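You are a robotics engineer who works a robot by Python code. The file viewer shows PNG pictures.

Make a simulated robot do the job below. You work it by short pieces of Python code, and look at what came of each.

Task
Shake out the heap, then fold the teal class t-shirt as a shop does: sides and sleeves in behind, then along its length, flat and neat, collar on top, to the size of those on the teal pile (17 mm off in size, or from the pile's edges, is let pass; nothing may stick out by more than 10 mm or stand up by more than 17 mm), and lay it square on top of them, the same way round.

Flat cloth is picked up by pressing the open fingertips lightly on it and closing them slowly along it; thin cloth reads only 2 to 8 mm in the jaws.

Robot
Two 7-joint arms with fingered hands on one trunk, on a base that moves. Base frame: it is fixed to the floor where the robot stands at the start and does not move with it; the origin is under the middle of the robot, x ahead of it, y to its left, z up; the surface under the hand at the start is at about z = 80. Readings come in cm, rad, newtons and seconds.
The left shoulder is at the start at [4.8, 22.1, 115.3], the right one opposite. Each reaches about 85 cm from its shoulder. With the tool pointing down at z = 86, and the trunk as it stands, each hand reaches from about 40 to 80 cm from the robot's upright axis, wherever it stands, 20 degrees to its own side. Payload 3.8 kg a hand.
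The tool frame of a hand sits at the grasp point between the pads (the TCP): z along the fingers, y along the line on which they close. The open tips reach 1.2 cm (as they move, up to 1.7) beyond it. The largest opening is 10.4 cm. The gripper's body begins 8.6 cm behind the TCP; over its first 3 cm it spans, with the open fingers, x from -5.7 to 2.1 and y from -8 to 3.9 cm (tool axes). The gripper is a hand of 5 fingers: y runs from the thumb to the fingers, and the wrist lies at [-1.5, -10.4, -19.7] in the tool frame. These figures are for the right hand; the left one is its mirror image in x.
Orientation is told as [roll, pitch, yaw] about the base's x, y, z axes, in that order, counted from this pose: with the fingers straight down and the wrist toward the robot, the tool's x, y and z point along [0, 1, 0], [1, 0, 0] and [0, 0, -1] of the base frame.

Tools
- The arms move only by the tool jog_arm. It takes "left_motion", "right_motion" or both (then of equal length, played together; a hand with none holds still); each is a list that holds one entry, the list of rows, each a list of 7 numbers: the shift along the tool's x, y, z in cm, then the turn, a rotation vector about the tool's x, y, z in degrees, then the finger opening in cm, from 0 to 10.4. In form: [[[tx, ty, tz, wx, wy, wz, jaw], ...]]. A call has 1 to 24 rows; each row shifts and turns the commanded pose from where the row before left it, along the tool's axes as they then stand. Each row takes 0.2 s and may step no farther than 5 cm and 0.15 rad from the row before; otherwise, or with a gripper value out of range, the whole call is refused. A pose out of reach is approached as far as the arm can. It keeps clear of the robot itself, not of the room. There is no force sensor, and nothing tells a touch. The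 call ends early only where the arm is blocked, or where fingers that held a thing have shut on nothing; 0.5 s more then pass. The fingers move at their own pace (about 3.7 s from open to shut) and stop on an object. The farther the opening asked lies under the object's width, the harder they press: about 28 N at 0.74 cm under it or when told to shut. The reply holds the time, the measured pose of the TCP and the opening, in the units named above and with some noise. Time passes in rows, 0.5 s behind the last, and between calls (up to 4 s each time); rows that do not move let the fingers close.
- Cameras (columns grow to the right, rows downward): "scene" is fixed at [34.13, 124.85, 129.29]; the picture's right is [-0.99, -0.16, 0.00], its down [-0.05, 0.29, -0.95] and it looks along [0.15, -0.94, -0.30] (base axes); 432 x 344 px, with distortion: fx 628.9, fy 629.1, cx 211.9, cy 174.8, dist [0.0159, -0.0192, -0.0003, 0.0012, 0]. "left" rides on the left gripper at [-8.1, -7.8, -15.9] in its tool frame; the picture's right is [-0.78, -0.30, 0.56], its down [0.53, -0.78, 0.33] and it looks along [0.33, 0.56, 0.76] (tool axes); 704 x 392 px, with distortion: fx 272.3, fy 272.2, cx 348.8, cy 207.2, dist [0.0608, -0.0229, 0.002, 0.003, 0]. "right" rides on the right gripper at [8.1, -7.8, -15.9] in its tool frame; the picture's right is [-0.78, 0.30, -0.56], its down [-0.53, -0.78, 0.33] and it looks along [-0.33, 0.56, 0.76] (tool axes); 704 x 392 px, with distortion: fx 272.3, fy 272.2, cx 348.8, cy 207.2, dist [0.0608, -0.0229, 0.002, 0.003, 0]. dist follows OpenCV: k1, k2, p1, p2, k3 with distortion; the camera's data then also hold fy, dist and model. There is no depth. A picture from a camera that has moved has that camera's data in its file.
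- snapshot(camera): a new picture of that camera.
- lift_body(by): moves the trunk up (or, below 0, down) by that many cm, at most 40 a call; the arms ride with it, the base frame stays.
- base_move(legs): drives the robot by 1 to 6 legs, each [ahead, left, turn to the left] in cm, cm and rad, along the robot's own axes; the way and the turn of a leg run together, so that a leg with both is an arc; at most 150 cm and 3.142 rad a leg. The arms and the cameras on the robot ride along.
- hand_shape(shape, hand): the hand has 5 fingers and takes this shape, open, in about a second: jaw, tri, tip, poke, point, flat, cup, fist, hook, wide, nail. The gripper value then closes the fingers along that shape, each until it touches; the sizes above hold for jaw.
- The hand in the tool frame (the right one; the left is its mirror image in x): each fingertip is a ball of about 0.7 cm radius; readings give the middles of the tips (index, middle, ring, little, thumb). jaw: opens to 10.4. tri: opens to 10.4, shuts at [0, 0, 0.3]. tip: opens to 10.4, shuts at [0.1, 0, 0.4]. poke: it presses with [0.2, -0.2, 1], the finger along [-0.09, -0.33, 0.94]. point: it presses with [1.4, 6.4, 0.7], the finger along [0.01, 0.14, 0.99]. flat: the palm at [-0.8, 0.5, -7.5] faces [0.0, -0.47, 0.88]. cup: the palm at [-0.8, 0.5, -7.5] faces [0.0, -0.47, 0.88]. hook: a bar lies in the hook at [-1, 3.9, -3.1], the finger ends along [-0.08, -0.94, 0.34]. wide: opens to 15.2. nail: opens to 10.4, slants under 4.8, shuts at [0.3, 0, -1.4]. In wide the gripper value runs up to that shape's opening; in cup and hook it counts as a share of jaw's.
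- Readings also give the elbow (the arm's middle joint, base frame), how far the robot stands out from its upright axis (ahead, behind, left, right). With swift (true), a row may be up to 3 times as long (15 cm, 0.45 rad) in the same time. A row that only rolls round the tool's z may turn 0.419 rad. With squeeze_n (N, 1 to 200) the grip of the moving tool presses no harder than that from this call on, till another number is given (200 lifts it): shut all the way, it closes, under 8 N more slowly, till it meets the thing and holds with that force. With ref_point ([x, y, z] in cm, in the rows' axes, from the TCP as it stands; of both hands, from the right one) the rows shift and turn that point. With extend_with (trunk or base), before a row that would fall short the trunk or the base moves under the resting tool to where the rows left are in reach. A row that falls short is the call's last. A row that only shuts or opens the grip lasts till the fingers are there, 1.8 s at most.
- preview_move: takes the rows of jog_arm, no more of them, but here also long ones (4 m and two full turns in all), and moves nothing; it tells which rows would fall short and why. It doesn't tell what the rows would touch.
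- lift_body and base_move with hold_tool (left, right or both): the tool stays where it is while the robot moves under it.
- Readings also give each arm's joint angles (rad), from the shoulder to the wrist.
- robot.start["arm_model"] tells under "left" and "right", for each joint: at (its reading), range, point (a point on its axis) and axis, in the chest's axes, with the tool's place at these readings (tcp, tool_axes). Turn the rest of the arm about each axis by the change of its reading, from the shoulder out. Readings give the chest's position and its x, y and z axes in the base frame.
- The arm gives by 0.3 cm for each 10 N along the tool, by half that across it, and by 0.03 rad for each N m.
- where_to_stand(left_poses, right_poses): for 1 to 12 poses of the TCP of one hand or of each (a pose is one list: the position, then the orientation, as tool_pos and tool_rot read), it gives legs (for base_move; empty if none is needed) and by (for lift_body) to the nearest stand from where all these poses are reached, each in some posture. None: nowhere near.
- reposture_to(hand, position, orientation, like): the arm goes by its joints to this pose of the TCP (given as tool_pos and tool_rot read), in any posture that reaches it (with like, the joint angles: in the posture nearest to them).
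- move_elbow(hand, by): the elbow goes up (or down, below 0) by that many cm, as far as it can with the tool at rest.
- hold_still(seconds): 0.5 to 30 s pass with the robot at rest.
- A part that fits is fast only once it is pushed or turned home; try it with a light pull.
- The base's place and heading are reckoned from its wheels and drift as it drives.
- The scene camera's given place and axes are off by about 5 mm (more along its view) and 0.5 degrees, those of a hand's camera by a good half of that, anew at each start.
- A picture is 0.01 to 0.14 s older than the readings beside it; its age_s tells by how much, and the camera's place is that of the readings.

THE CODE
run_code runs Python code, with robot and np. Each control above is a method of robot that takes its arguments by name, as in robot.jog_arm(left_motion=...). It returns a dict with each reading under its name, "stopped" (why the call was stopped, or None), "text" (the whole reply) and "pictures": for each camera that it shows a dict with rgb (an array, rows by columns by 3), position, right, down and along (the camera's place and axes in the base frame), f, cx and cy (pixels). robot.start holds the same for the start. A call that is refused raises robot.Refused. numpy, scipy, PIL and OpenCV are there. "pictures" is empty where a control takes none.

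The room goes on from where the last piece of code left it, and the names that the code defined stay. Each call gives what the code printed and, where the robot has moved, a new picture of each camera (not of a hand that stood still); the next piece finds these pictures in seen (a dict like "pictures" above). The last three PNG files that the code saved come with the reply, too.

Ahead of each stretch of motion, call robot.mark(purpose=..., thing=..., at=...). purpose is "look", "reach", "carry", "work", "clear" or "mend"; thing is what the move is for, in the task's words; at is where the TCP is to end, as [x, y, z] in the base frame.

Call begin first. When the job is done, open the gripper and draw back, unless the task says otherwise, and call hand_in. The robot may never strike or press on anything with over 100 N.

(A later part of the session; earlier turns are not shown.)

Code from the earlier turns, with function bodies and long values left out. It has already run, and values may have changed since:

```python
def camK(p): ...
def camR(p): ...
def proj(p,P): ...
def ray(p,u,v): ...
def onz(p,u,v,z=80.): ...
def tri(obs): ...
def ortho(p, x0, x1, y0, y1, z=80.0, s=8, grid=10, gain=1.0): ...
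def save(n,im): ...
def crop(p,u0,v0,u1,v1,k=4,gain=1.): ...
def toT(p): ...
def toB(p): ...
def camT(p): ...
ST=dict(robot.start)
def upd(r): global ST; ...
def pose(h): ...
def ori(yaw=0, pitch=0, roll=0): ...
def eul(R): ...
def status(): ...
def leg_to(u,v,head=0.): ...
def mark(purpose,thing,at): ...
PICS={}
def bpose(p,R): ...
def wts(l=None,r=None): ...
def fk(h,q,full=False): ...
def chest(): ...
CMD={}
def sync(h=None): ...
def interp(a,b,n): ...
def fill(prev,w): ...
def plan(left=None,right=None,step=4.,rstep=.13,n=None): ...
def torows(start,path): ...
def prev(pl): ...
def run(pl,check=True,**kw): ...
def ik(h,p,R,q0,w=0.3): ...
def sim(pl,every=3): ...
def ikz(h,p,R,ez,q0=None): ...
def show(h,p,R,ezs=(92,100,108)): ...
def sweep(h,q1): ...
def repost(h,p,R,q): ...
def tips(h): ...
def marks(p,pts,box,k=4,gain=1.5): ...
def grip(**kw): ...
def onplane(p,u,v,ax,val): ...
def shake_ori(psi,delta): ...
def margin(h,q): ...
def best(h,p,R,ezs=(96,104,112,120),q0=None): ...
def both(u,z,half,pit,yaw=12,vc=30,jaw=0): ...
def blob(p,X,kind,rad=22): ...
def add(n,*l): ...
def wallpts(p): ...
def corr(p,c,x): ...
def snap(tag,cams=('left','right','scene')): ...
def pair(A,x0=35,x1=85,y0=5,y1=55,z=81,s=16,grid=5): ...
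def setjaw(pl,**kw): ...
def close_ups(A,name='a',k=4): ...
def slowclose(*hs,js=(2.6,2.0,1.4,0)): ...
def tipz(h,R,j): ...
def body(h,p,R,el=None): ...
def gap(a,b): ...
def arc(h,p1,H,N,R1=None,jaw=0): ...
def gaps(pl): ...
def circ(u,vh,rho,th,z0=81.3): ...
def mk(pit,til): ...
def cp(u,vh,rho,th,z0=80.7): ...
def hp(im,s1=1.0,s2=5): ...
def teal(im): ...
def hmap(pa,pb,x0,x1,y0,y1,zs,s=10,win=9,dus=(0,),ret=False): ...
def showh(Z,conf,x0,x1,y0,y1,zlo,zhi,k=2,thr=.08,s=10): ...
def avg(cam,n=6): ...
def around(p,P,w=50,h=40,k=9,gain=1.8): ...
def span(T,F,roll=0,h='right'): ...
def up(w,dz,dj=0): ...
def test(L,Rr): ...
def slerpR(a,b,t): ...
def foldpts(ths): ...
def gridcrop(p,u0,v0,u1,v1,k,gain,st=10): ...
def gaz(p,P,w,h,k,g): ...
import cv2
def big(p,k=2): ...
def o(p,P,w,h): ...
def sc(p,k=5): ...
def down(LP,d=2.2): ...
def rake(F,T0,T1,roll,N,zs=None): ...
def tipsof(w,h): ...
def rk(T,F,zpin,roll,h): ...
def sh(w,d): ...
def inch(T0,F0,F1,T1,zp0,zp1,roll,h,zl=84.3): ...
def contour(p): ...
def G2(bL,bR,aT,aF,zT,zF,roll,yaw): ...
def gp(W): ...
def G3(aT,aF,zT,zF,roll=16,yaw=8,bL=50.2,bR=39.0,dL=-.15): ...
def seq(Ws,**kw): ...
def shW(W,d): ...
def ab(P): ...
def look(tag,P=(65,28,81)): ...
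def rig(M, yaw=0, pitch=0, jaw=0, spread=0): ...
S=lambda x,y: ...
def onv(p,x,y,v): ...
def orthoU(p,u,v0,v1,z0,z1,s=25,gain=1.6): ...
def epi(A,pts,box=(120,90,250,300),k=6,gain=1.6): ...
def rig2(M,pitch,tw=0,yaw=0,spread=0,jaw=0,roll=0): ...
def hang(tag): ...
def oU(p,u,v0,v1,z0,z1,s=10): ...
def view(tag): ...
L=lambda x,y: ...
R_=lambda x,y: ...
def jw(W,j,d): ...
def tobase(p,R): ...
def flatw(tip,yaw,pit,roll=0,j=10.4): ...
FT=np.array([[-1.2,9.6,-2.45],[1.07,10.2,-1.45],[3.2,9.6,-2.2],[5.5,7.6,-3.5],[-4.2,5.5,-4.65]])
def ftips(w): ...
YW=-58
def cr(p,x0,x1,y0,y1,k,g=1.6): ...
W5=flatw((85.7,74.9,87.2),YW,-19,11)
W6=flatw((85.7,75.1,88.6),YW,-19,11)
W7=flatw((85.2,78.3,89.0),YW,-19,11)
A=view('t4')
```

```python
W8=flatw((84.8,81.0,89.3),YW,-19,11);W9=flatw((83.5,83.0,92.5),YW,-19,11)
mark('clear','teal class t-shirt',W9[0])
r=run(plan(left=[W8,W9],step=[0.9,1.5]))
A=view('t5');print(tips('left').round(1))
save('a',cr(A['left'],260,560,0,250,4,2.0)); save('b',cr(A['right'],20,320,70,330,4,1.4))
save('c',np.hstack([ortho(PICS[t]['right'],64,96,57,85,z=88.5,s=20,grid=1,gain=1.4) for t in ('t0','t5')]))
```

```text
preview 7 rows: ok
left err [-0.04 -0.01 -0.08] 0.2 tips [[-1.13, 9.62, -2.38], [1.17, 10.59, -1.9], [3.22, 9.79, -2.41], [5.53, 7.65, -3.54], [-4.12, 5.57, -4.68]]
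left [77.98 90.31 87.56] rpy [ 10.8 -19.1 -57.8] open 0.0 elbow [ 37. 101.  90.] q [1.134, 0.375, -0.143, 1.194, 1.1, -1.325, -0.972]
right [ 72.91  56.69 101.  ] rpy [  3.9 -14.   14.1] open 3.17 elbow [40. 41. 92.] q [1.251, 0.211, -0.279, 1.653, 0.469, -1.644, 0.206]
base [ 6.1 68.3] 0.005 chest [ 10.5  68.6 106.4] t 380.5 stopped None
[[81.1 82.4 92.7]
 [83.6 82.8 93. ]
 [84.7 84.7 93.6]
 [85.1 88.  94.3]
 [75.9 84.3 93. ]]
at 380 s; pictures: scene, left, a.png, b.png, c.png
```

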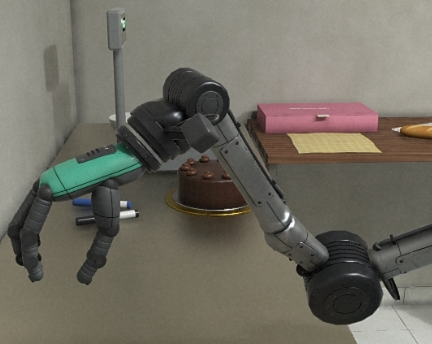

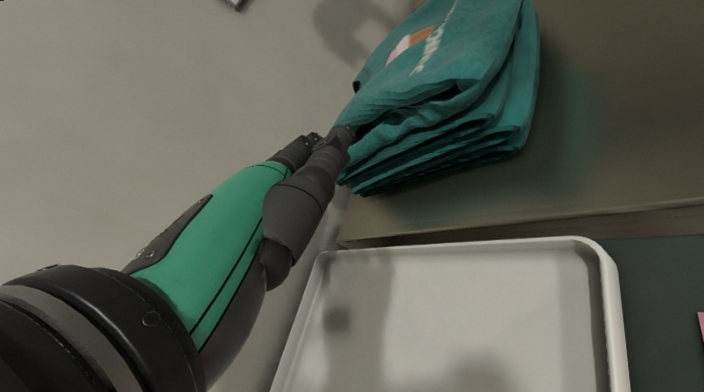

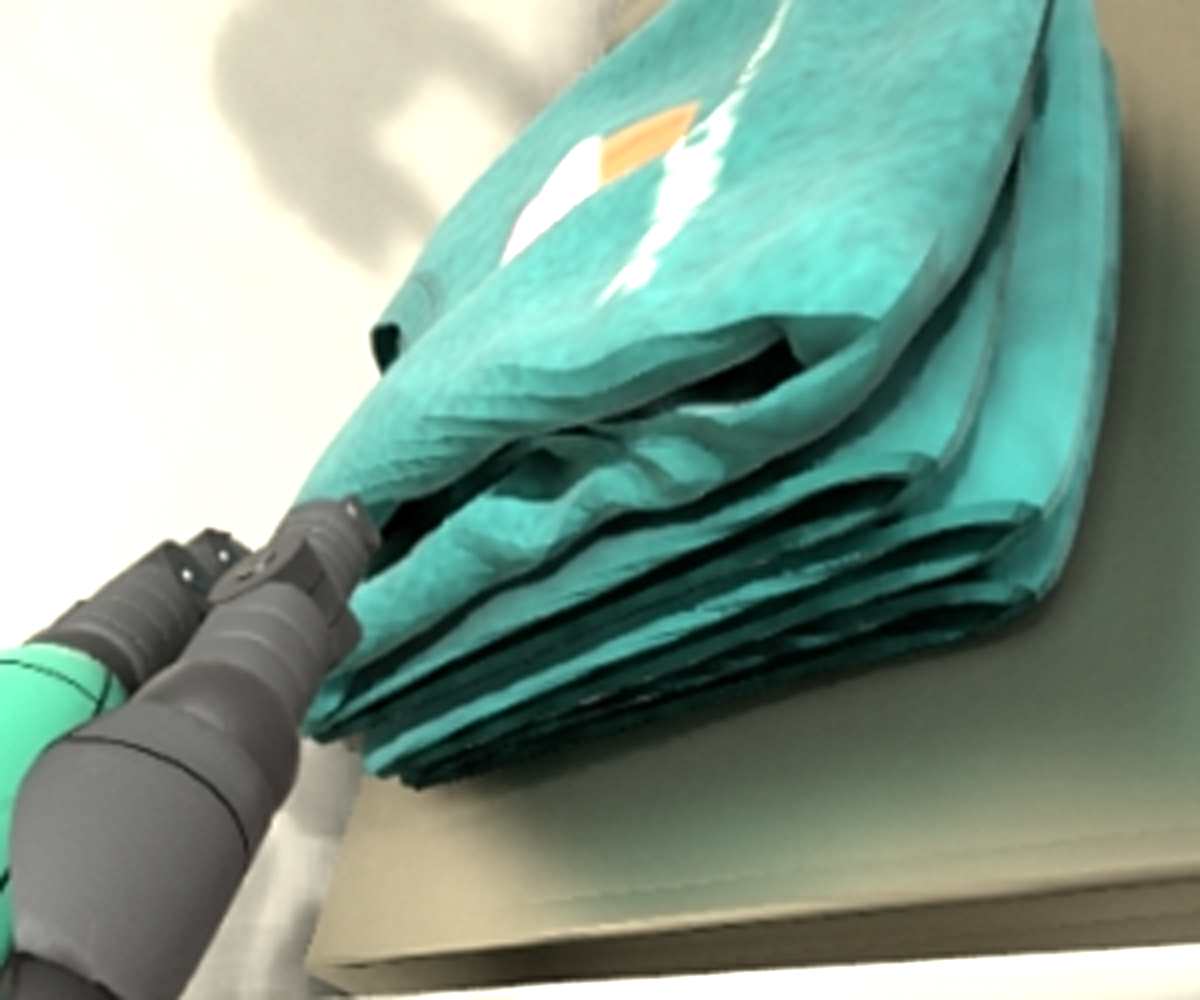

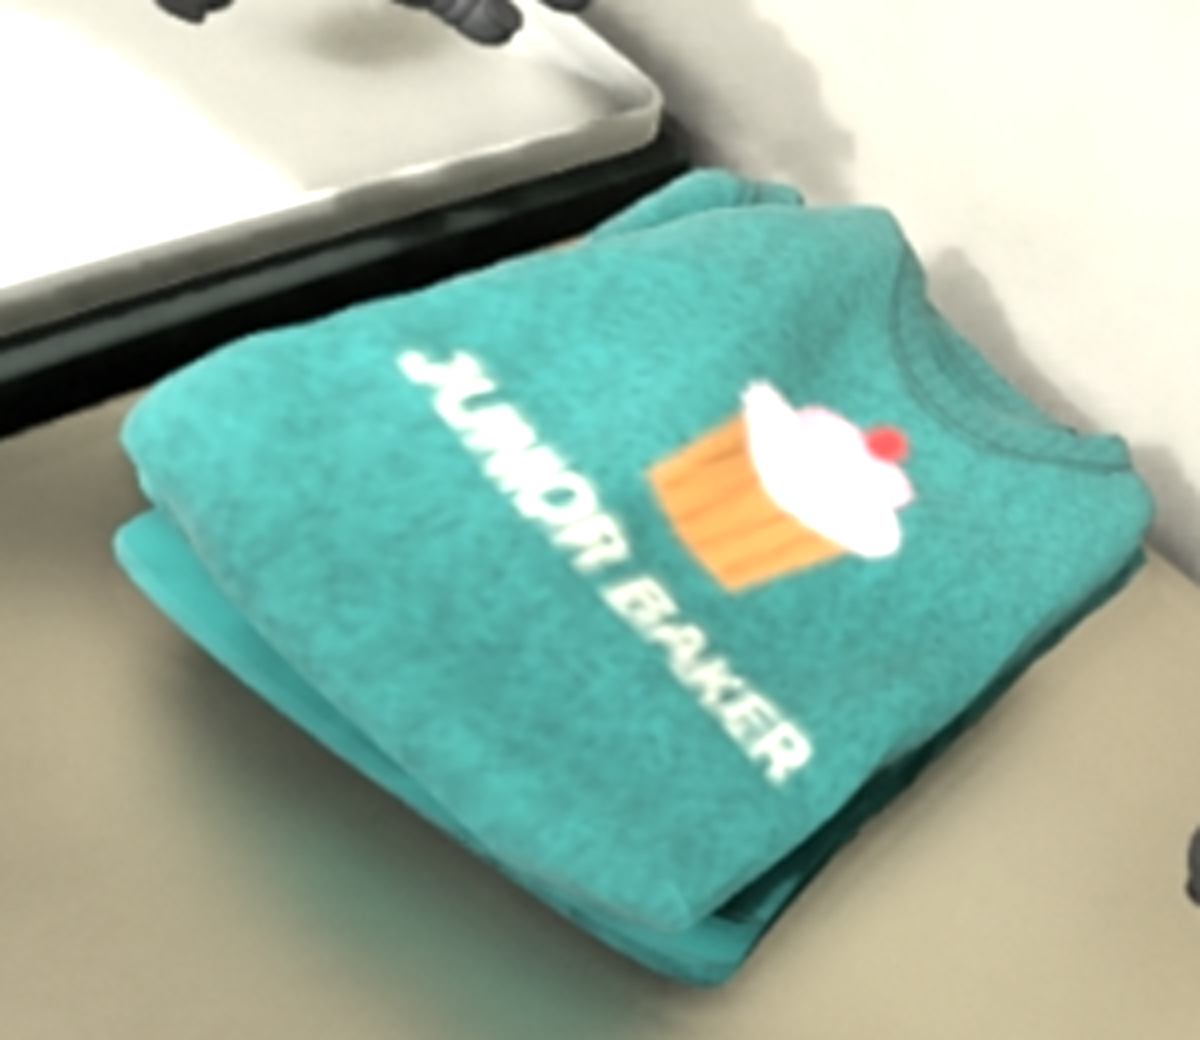

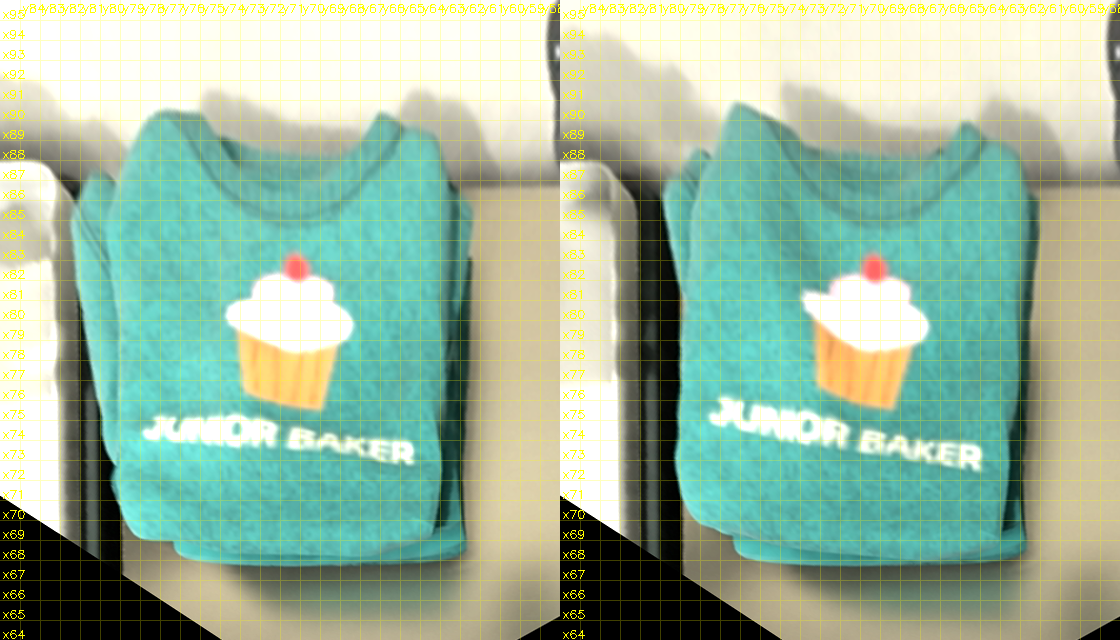

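```python
A=PICS['t5']
print(A['left']['position'],A['right']['position'],PICS['t4']['left']['position'])
zs=np.arange(85.5,92.6,.2)
Z,conf,du=hmap(A['left'],A['right'],66,94,59,84,zs,win=8,dus=(-.4,0,.4));print(du)
save('a',showh(Z,conf,66,94,59,84,87,92,k=4))
save('b',pair(A,64,96,57,85,89.5,24,1))
save('c',gridcrop(A['left'],320,50,520,210,7,2.0))
```

```text
[62.25354901 94.62246413 98.64006308] [ 59.78767208  60.59032197 115.06740087] [63.92677843 89.93532924 95.12009971]
0
at 380 s; pictures: a.png, b.png, c.png
```

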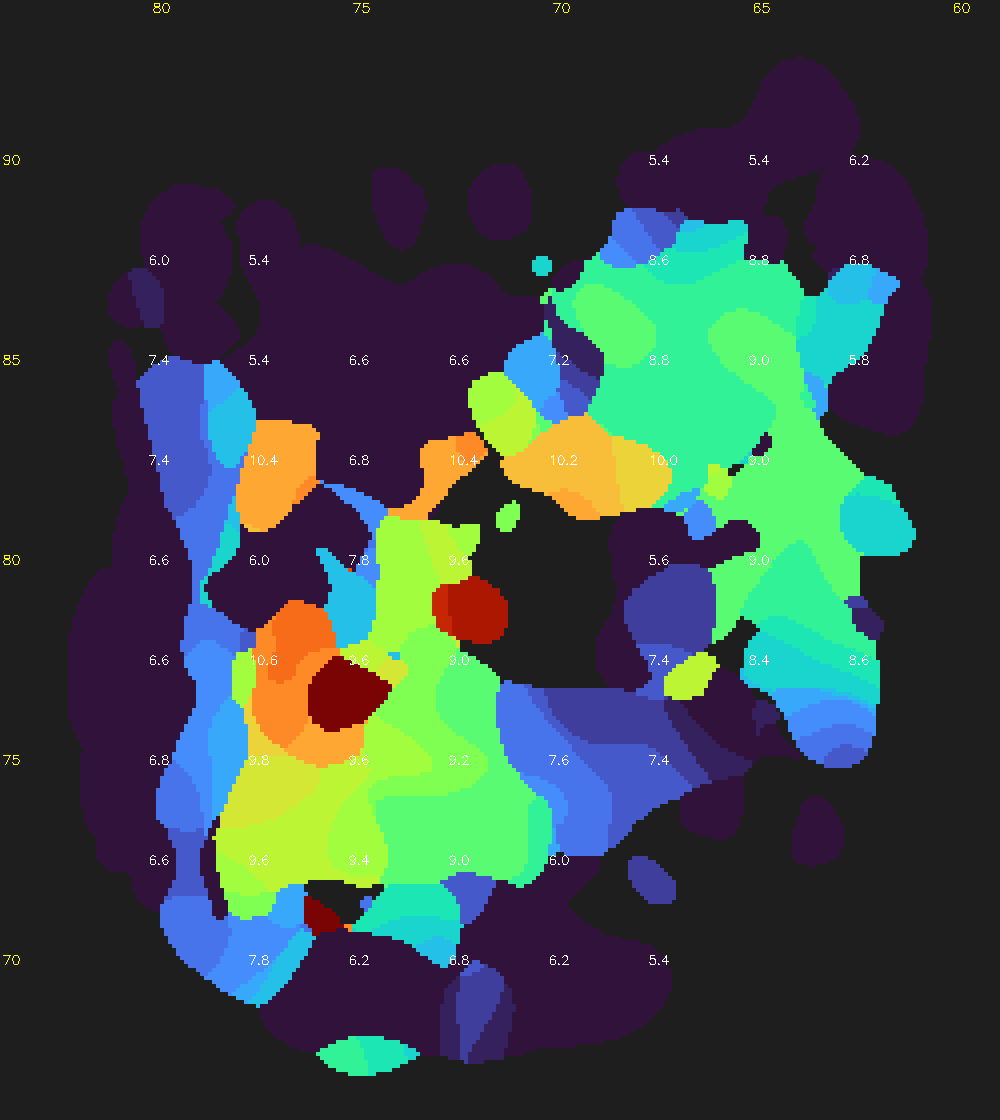

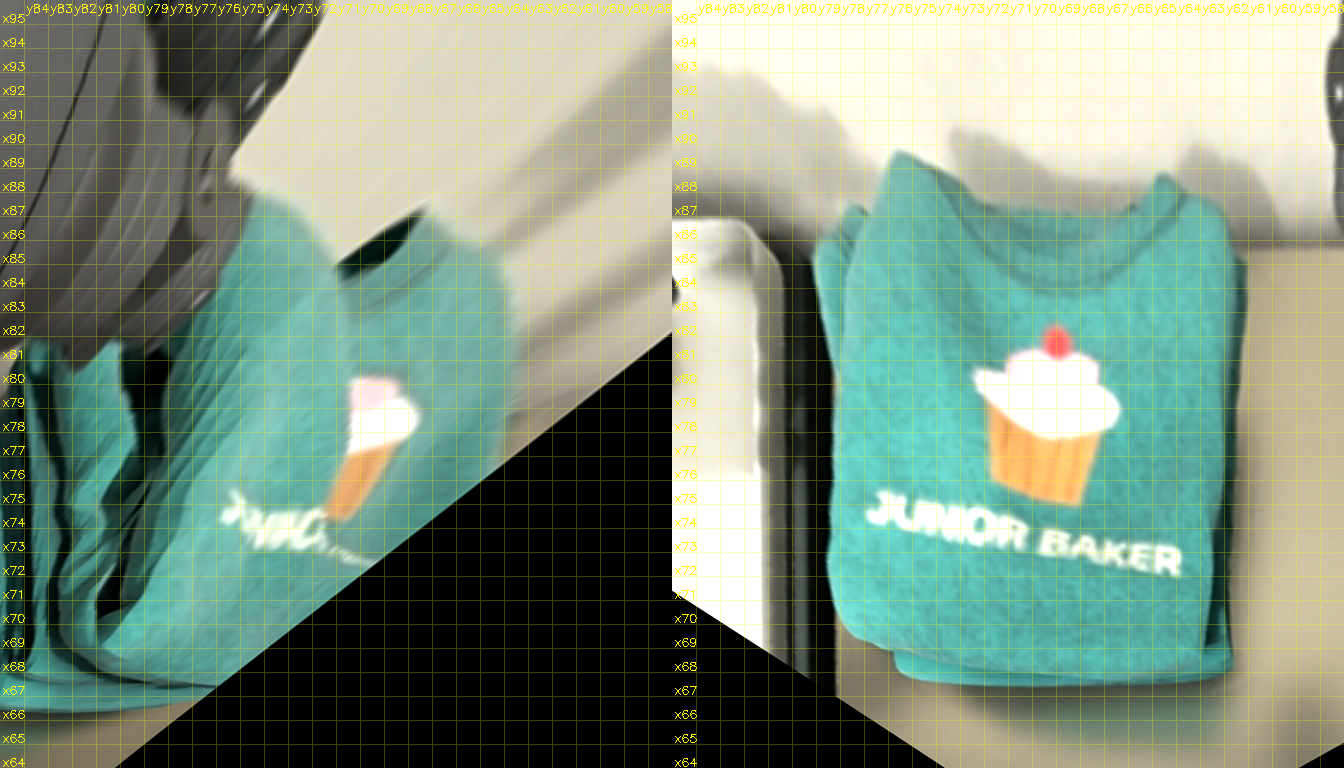

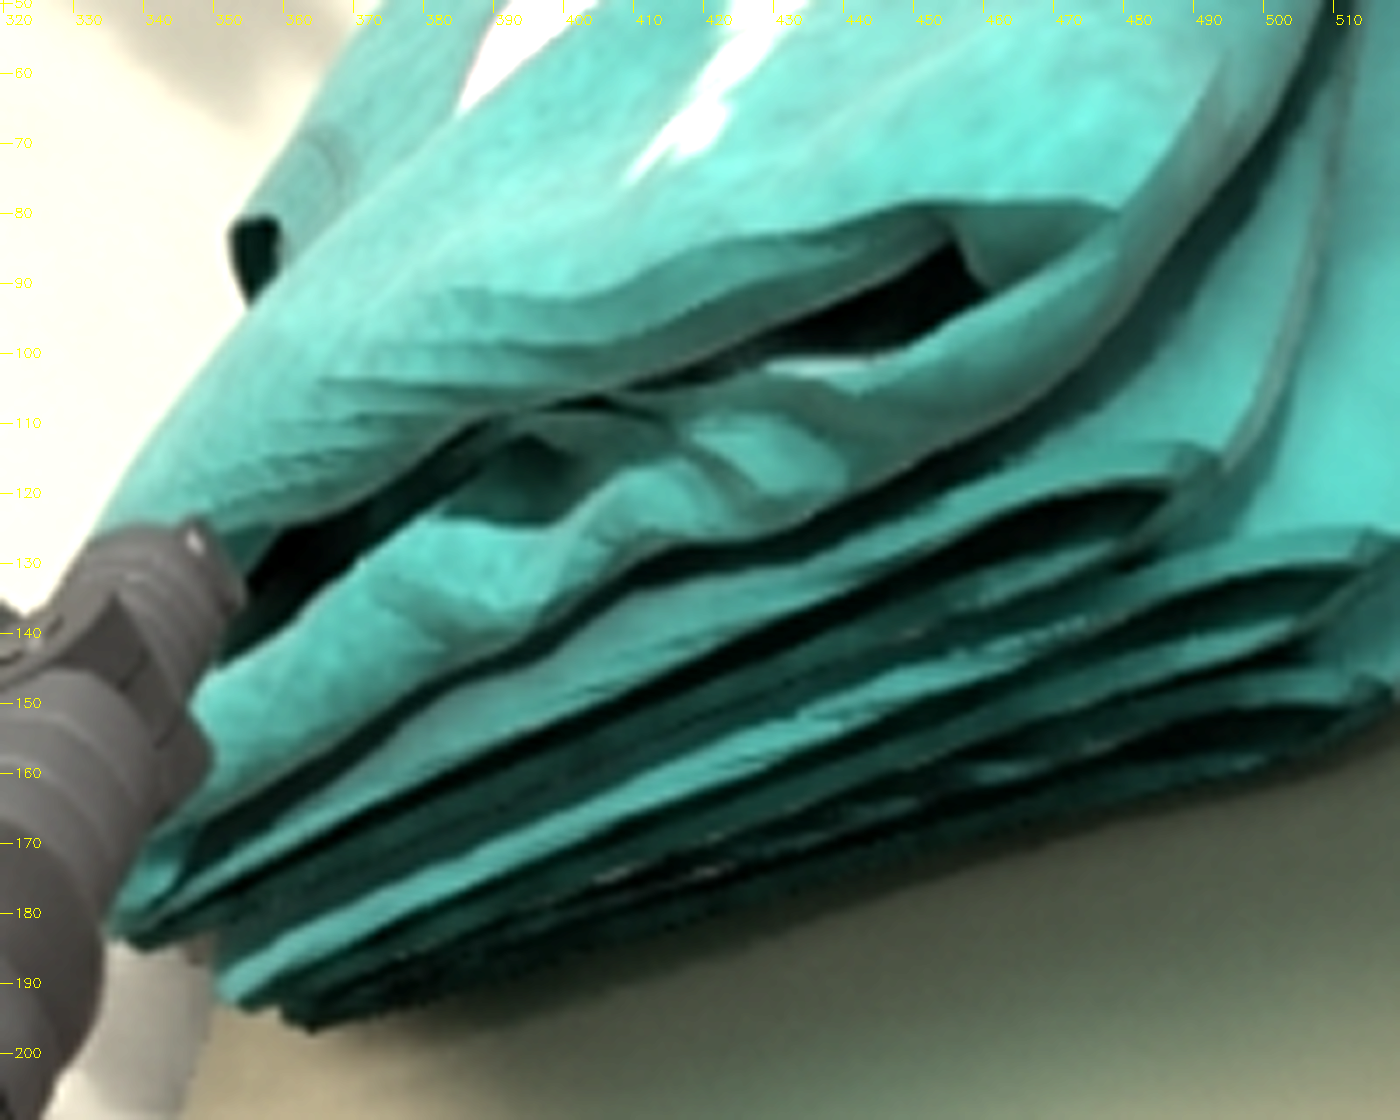

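```python
pa,pb=PICS['t4']['left'],PICS['t5']['left']
def orthoV(p,v,u0,u1,z0,z1,s=30):
    U,Zg=np.meshgrid(u1-np.arange(int((u1-u0)*s))/s,z1-np.arange(int((z1-z0)*s))/s)
    P=np.stack([U.ravel(),np.full(U.size,v),Zg.ravel()],1);uv=proj(p,P).astype(np.float32)
    return cv2.remap(np.asarray(p['rgb'],np.float32),uv[:,0].reshape(U.shape),uv[:,1].reshape(U.shape),cv2.INTER_CUBIC)
def gV(im,u0,u1,z0,z1,s,g=2.2):
    im=np.clip(im*g,0,255).astype(np.uint8).copy()
    for u in range(int(np.ceil(u0)),int(u1)+1):
        x=int((u1-u)*s);cv2.line(im,(x,0),(x,im.shape[0]),(255,255,0) if u%5==0 else (110,110,0),1)
        if u%2==0: cv2.putText(im,str(u),(x+2,12),0,.45,(255,0,0),1)
    for z in range(int(np.ceil(z0)),int(z1)+1):
        y=int((z1-z)*s);cv2.line(im,(0,y),(im.shape[1],y),(255,255,0) if z%5==0 else (110,110,0),1);cv2.putText(im,str(z),(2,y-2),0,.45,(255,0,0),1)
    return im
s=44
save('a',np.vstack([gV(orthoV(p,79,66,93,79.5,93,s),66,93,79.5,93,s) for p in (pa,pb)]))
# depth sweep along v
vs=np.arange(74,83,.2);s=12;C=[]
for v in vs:
    a,b=[orthoV(p,v,66,93,79.5,93,s).mean(2) for p in (pa,pb)]
    a,b=[np.log(np.maximum(x,0)+6) for x in (a,b)]
    a,b=[x-cv2.GaussianBlur(x,(0,0),5) for x in (a,b)]
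    G=lambda x:cv2.GaussianBlur(x,(0,0),5)
    C.append(G(a*b)/np.sqrt(G(a*a)*G(b*b)+1e-8))
C=np.array(C);V=vs[C.argmax(0)];cf=C.max(0)
im=cv2.applyColorMap(np.clip((V-76)/6*255,0,255).astype(np.uint8),cv2.COLORMAP_TURBO)[...,::-1].copy();im[cf<.7]=30
im=cv2.resize(im,None,fx=4,fy=4,interpolation=cv2.INTER_NEAREST)
for u in np.arange(68,92,1.):
    for z in np.arange(81,92.1,.5):
        r_,c_=int((93-z)*s),int((93-u)*s)
        if cf[r_,c_]>.7: cv2.putText(im,'%.1f'%V[r_,c_],(c_*4-15,r_*4+4),0,.4,(255,255,255),1)
for u in range(68,92,2): cv2.putText(im,str(u),((93-u)*s*4-8,12),0,.45,(255,255,0),1)
for z in range(81,93): cv2.putText(im,str(z),(2,(93-z)*s*4+4),0,.45,(255,255,0),1)
save('b',im)
```

```text
at 380 s; pictures: a.png, b.png
```

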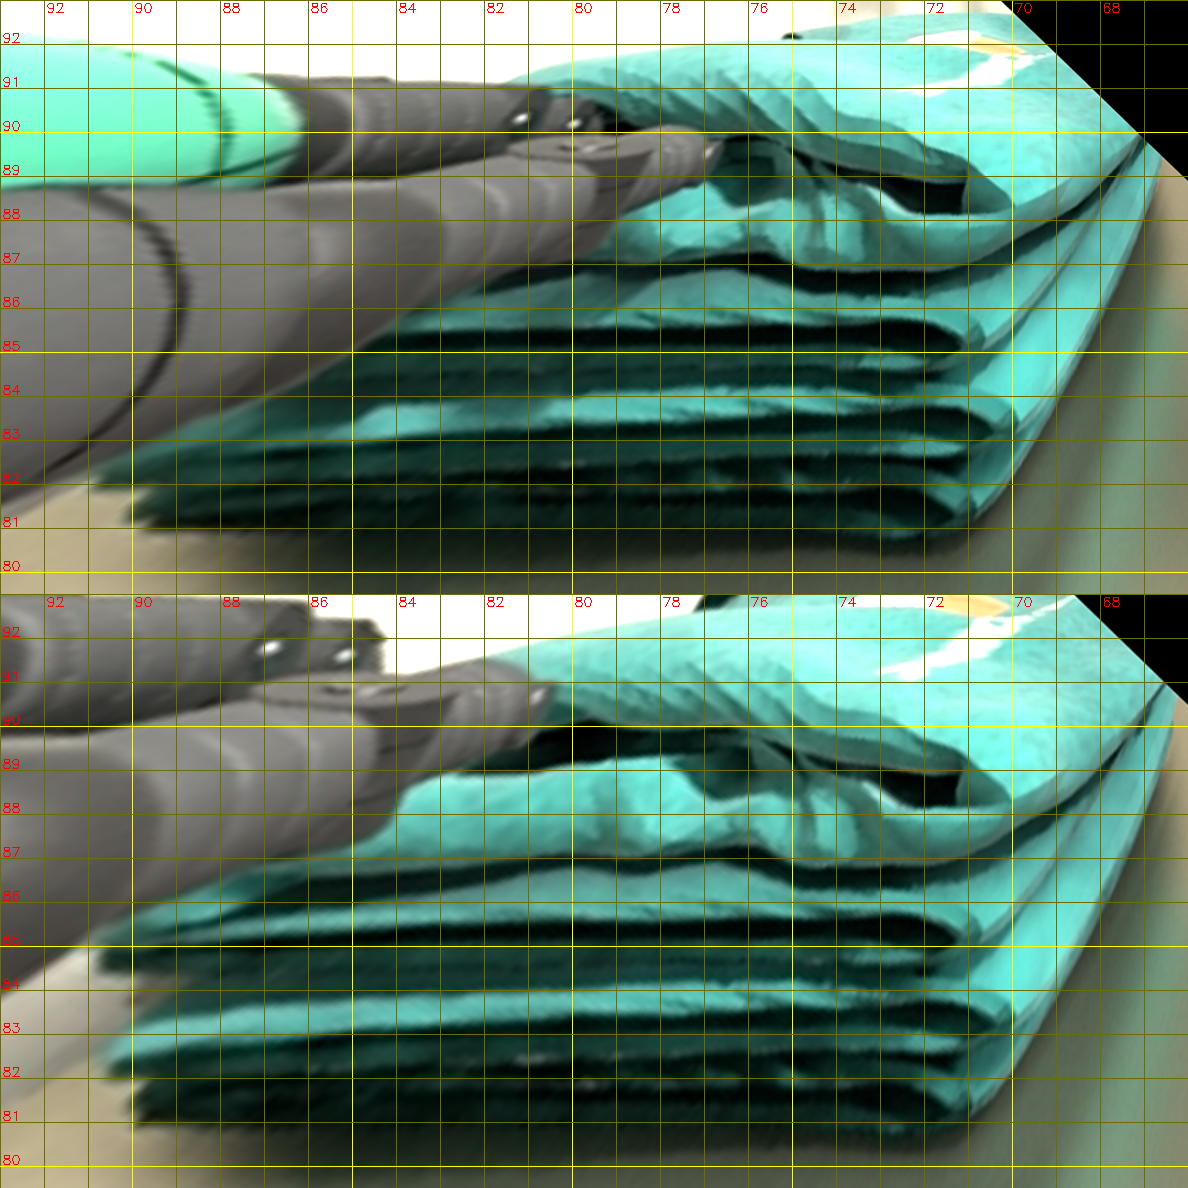

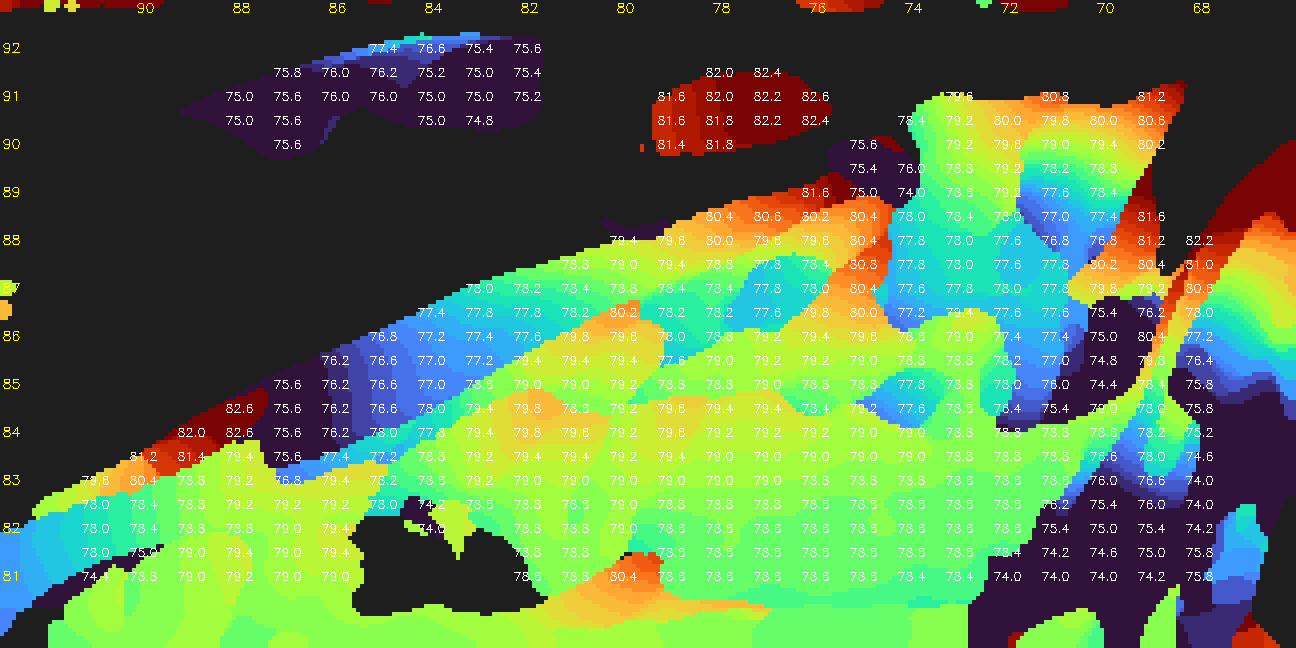

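```python
Y2,P2,R2=-64,-17,3
Ws=[flatw(t,Y2,P2,R2) for t in [(87.3,80.9,89.3),(87.4,80.4,86.95),(87.4,77.0,86.95)]]
FTm=np.array(ST['left_fingertips'])
for w in Ws: print(w[0].round(1),(w[0]+FTm@w[1].T).round(1).tolist())
pl=plan(left=Ws,step=[1.8,0.8,0.5]);ok=prev(pl)
```

```text
[82.3 88.8 84.9] [[84.9, 80.6, 89.9], [87.5, 80.7, 89.8], [88.9, 82.5, 90.2], [89.8, 85.6, 90.8], [80.2, 83.3, 90.8]]
[82.4 88.3 82.5] [[85.0, 80.1, 87.6], [87.6, 80.2, 87.5], [89.0, 82.0, 87.9], [89.9, 85.1, 88.4], [80.3, 82.8, 88.4]]
[82.4 84.9 82.5] [[85.0, 76.7, 87.6], [87.6, 76.8, 87.5], [89.0, 78.6, 87.9], [89.9, 81.7, 88.4], [80.3, 79.4, 88.4]]
preview 14 rows: left hand would fall short: row 3 (row 3: the arm is stretched; short by 0.5 cm and 0.017 rad; the last pose is in reach with the trunk moved by -10.0 cm; with extend_with the robot looks for a place from which the rows are in reach)
left fingertips at the last pose, as now bent (base frame): [[65.9, 93.6, 87.4], [68.4, 94.3, 87.3], [69.5, 96.4, 87.7], [69.6, 99.6, 88.3], [60.8, 95.2, 88.3]]
at 380 s; pictures: scene
```

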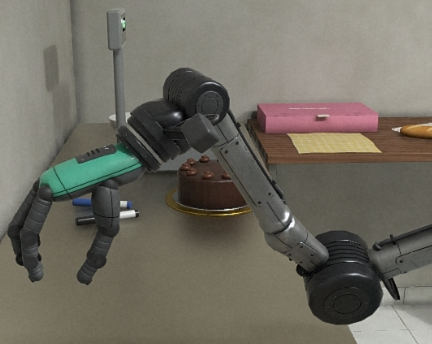

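```python
for (Y2,P2,R2) in [(-58,-17,3),(-54,-17,3),(-50,-17,3),(-58,-19,7),(-54,-19,6),(-50,-19,4),(-46,-18,2)]:
    Ws=[flatw(t,Y2,P2,R2) for t in [(87.2,80.9,89.3),(87.3,80.4,86.95),(87.3,77.0,86.95)]]
    pl=plan(left=Ws,step=[1.8,0.8,0.5])
    t=robot.preview_move(left_motion=[torows(CMD['left'],pl['left'])])['text']
    w=Ws[-1];print((Y2,P2,R2),t[:110].replace('\n',' '),(w[0]+FTm@w[1].T).round(1).tolist())
```

```text
(-58, -17, 3) every row is in reach left fingertips at the last pose, as now bent (base frame): [[65.9, 93.4, 87.4], [68.3,  [[85.0, 76.5, 87.6], [87.5, 76.8, 87.5], [88.7, 78.7, 87.9], [89.3, 81.9, 88.4], [80.0, 78.7, 88.4]]
(-54, -17, 3) every row is in reach left fingertips at the last pose, as now bent (base frame): [[66.0, 93.2, 87.4], [68.4,  [[85.0, 76.3, 87.6], [87.5, 76.9, 87.5], [88.6, 78.8, 87.9], [89.0, 82.1, 88.4], [79.9, 78.1, 88.4]]
(-50, -17, 3) every row is in reach left fingertips at the last pose, as now bent (base frame): [[66.1, 93.1, 87.5], [68.4,  [[85.1, 76.2, 87.6], [87.5, 76.9, 87.5], [88.5, 78.9, 87.9], [88.6, 82.2, 88.4], [79.8, 77.6, 88.4]]
(-58, -19, 7) every row is in reach left fingertips at the last pose, as now bent (base frame): [[65.9, 93.3, 87.3], [68.2,  [[84.9, 76.4, 87.4], [87.5, 76.8, 87.5], [88.6, 78.7, 88.0], [89.1, 82.0, 88.6], [79.8, 78.5, 87.9]]
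(-54, -19, 6) every row is in reach left fingertips at the last pose, as now bent (base frame): [[66.0, 93.2, 87.3], [68.3,  [[85.0, 76.3, 87.4], [87.5, 76.9, 87.5], [88.5, 78.8, 87.9], [88.8, 82.1, 88.5], [79.8, 78.0, 88.0]]
(-50, -19, 4) every row is in reach left fingertips at the last pose, as now bent (base frame): [[66.0, 93.1, 87.3], [68.3,  [[85.1, 76.2, 87.5], [87.5, 76.9, 87.5], [88.4, 78.9, 87.9], [88.5, 82.2, 88.4], [79.7, 77.6, 88.1]]
(-46, -18, 2) every row is in reach left fingertips at the last pose, as now bent (base frame): [[66.1, 93.0, 87.4], [68.3,  [[85.1, 76.0, 87.6], [87.5, 76.9, 87.5], [88.3, 79.0, 87.8], [88.3, 82.3, 88.3], [79.8, 77.2, 88.4]]
at 380 s; pictures: scene
```

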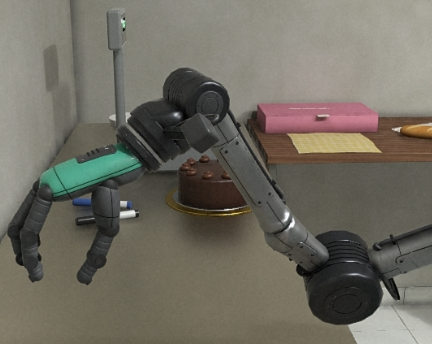

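```python
Y2,P2,R2=-58,-17,3
Ws=[flatw(t,Y2,P2,R2) for t in [(87.2,80.9,89.3),(87.3,80.4,86.85),(87.3,77.0,86.9)]]
mark('mend','teal class t-shirt',Ws[-1][0])
r=run(plan(left=Ws,step=[1.8,0.8,0.5]))
A=view('t6');print(tips('left').round(1))
save('a',cr(A['left'],260,560,0,250,4,2.0)); save('b',cr(A['right'],20,320,70,330,4,1.4))
save('c',np.hstack([ortho(PICS[t]['right'],64,96,57,85,z=88.5,s=20,grid=1,gain=1.4) for t in ('t5','t6')]))
```

```text
preview 14 rows: ok
left err [-0.02 -0.07 -0.13] 0.4 tips [[-1.13, 9.62, -2.38], [1.02, 10.67, -1.9], [3.22, 9.79, -2.41], [5.53, 7.65, -3.54], [-4.12, 5.57, -4.68]]
left [81.5  84.3  82.35] rpy [  2.9 -16.9 -57.6] open 0.0 elbow [41. 96. 94.] q [1.335, 0.204, -0.216, 0.717, 1.082, -1.243, -1.093]
right [ 72.9   56.69 101.01] rpy [  3.9 -14.   14.1] open 3.17 elbow [40. 41. 92.] q [1.251, 0.211, -0.279, 1.653, 0.469, -1.644, 0.206]
base [ 6.1 68.3] 0.005 chest [ 10.5  68.6 106.4] t 383.6 stopped None
[[85.  76.4 87.4]
 [87.4 76.7 87.3]
 [88.7 78.7 87.7]
 [89.3 81.9 88.2]
 [80.  78.6 88.2]]
at 384 s; pictures: scene, left, a.png, b.png, c.png
```

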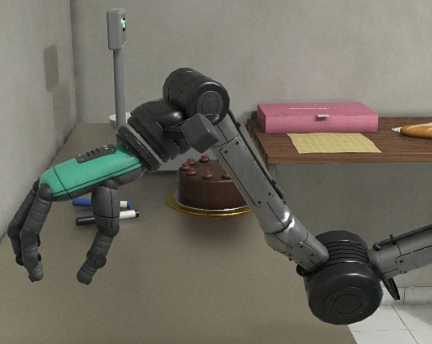

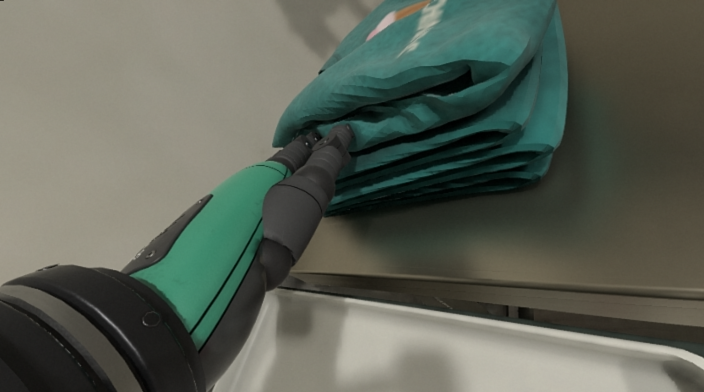

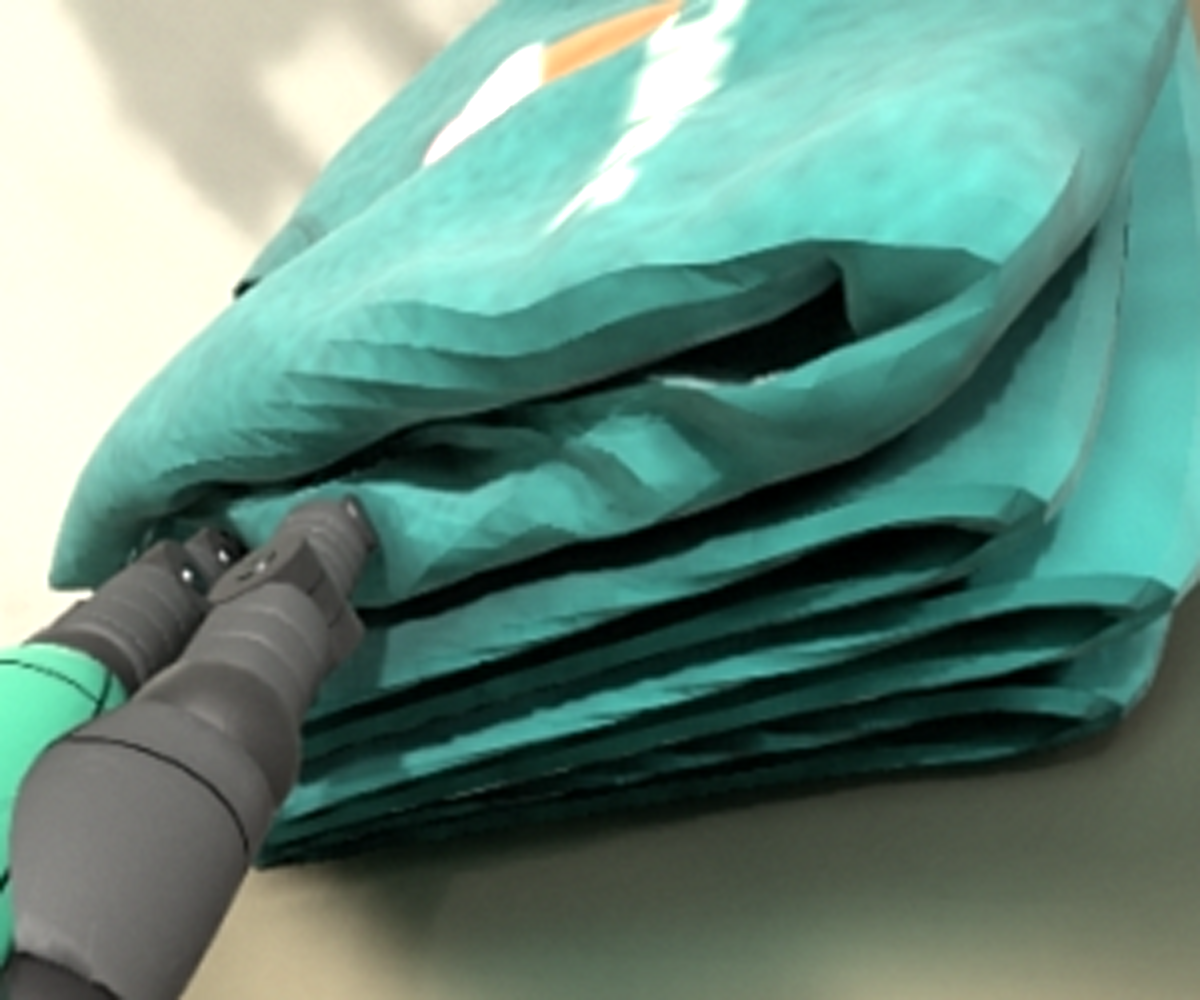

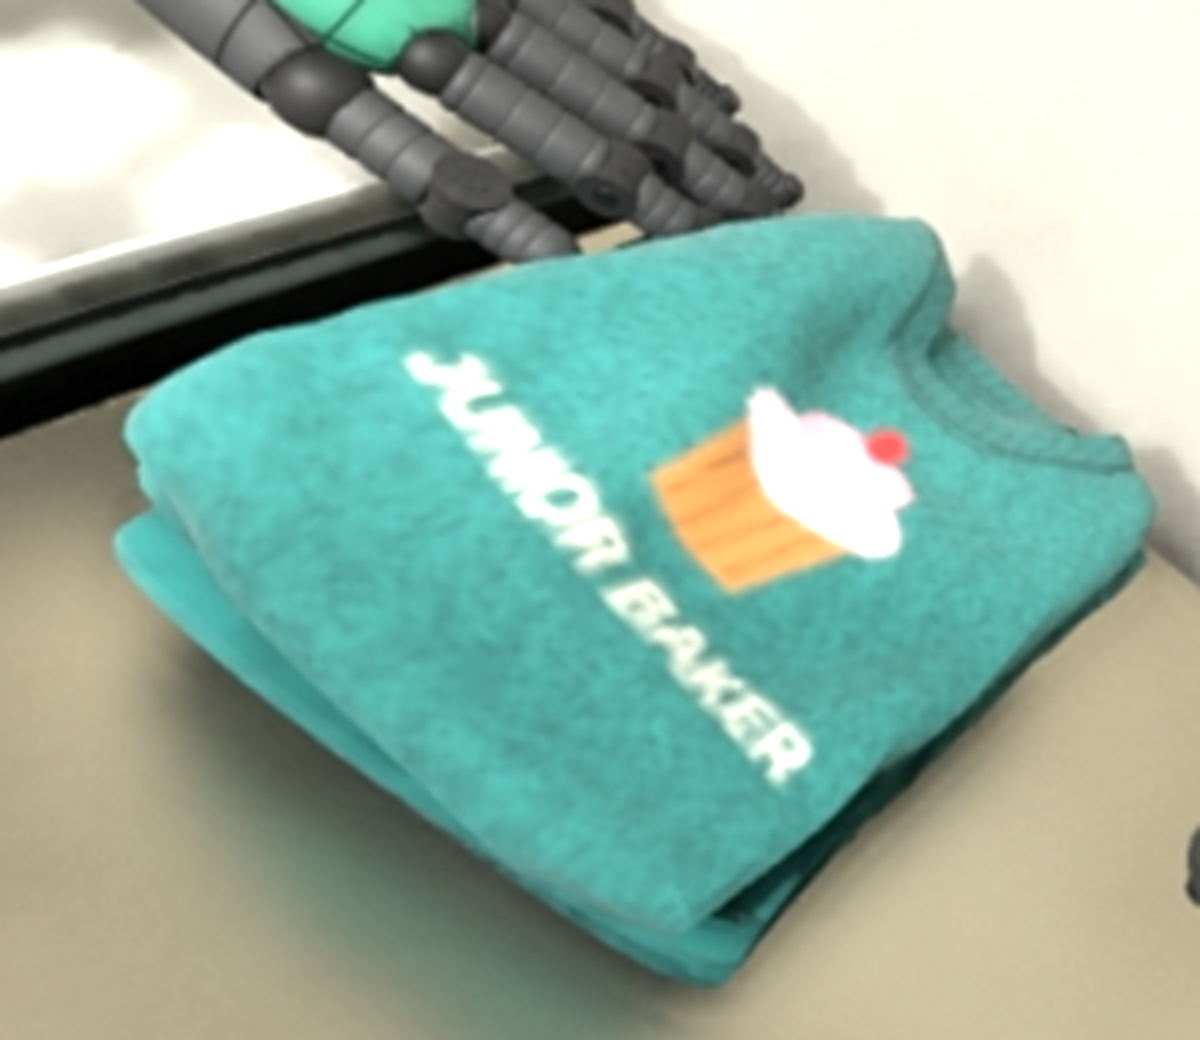

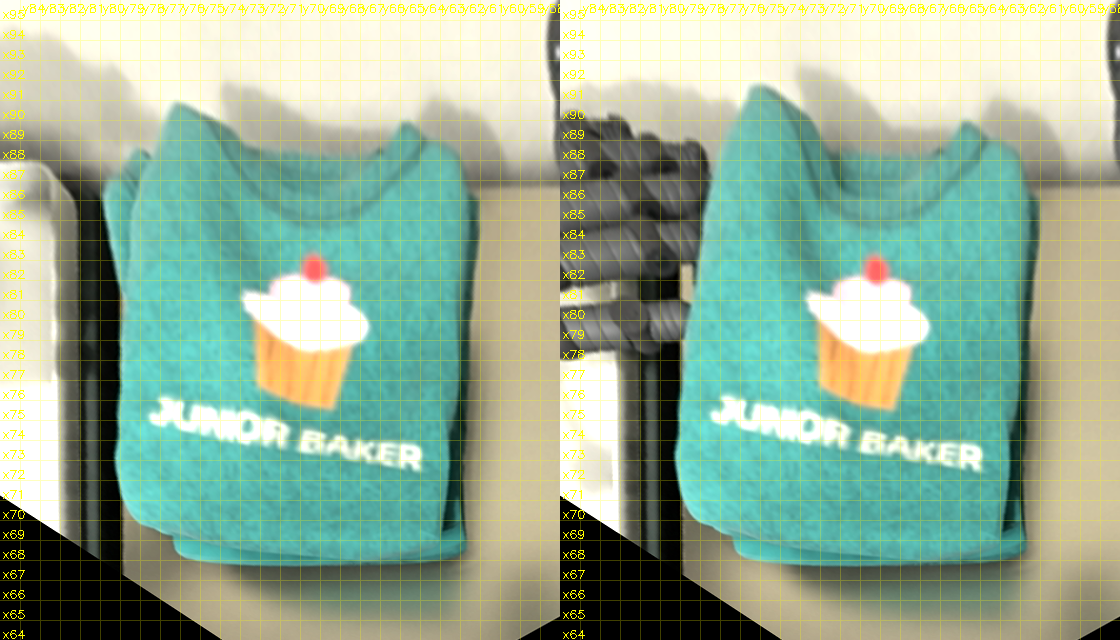

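```python
Ws=[flatw((87.3,77.3,88.3),Y2,P2,R2),flatw((86.8,80.8,88.8),Y2,P2,R2),flatw((85.0,81.3,93.5),-50,-17,5),flatw((83.5,77.5,95.5),-35,-15,8)]
for w in Ws: print(w[0].round(1),(w[0]+FTm@w[1].T).round(1).tolist())
mark('clear','teal class t-shirt',Ws[-1][0])
r=run(plan(left=Ws,step=[0.7,0.8,2,2]))
A=view('t7');print(tips('left').round(1),A['left']['position'])
save('a',cr(A['left'],260,560,0,250,4,2.0)); save('b',cr(A['right'],20,320,70,330,4,1.4))
save('c',pair(A,64,96,57,85,89,24,1))
```

```text
[81.5 84.7 83.9] [[85.0, 76.8, 88.9], [87.5, 77.1, 88.8], [88.7, 79.0, 89.2], [89.3, 82.2, 89.8], [80.0, 79.0, 89.8]]
[81.  88.2 84.4] [[84.5, 80.3, 89.4], [87.0, 80.6, 89.3], [88.2, 82.5, 89.7], [88.8, 85.7, 90.3], [79.5, 82.5, 90.3]]
[78.3 87.8 89. ] [[82.8, 80.4, 94.0], [85.2, 81.2, 94.1], [86.1, 83.2, 94.5], [86.2, 86.5, 95.1], [77.5, 81.8, 94.8]]
[75.3 82.2 91.3] [[81.6, 76.0, 95.9], [83.7, 77.4, 96.0], [84.1, 79.5, 96.6], [83.3, 82.7, 97.4], [76.1, 75.9, 96.7]]
preview 15 rows: ok
left err [ 0.04 -0.04 -0.03] 0.5 tips [[-1.13, 9.62, -2.38], [1.02, 10.67, -1.9], [3.25, 9.82, -2.42], [5.53, 7.65, -3.54], [-4.12, 5.57, -4.68]]
left [75.32 82.18 91.3 ] rpy [  7.7 -14.9 -34.5] open 0.0 elbow [37. 99. 88.] q [1.089, 0.293, -0.312, 1.574, 0.634, -1.361, -0.225]
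right [ 72.9   56.7  101.01] rpy [  3.9 -14.   14.1] open 3.17 elbow [40. 41. 92.] q [1.251, 0.211, -0.279, 1.653, 0.469, -1.644, 0.206]
base [ 6.1 68.3] 0.005 chest [ 10.5  68.6 106.4] t 387.3 stopped None
[[81.7 76.  95.9]
 [83.8 77.3 96. ]
 [84.2 79.6 96.6]
 [83.3 82.7 97.4]
 [76.2 75.8 96.7]] [ 60.16622569  80.18330416 103.82015784]
at 387 s; pictures: scene, left, a.png, b.png, c.png
```

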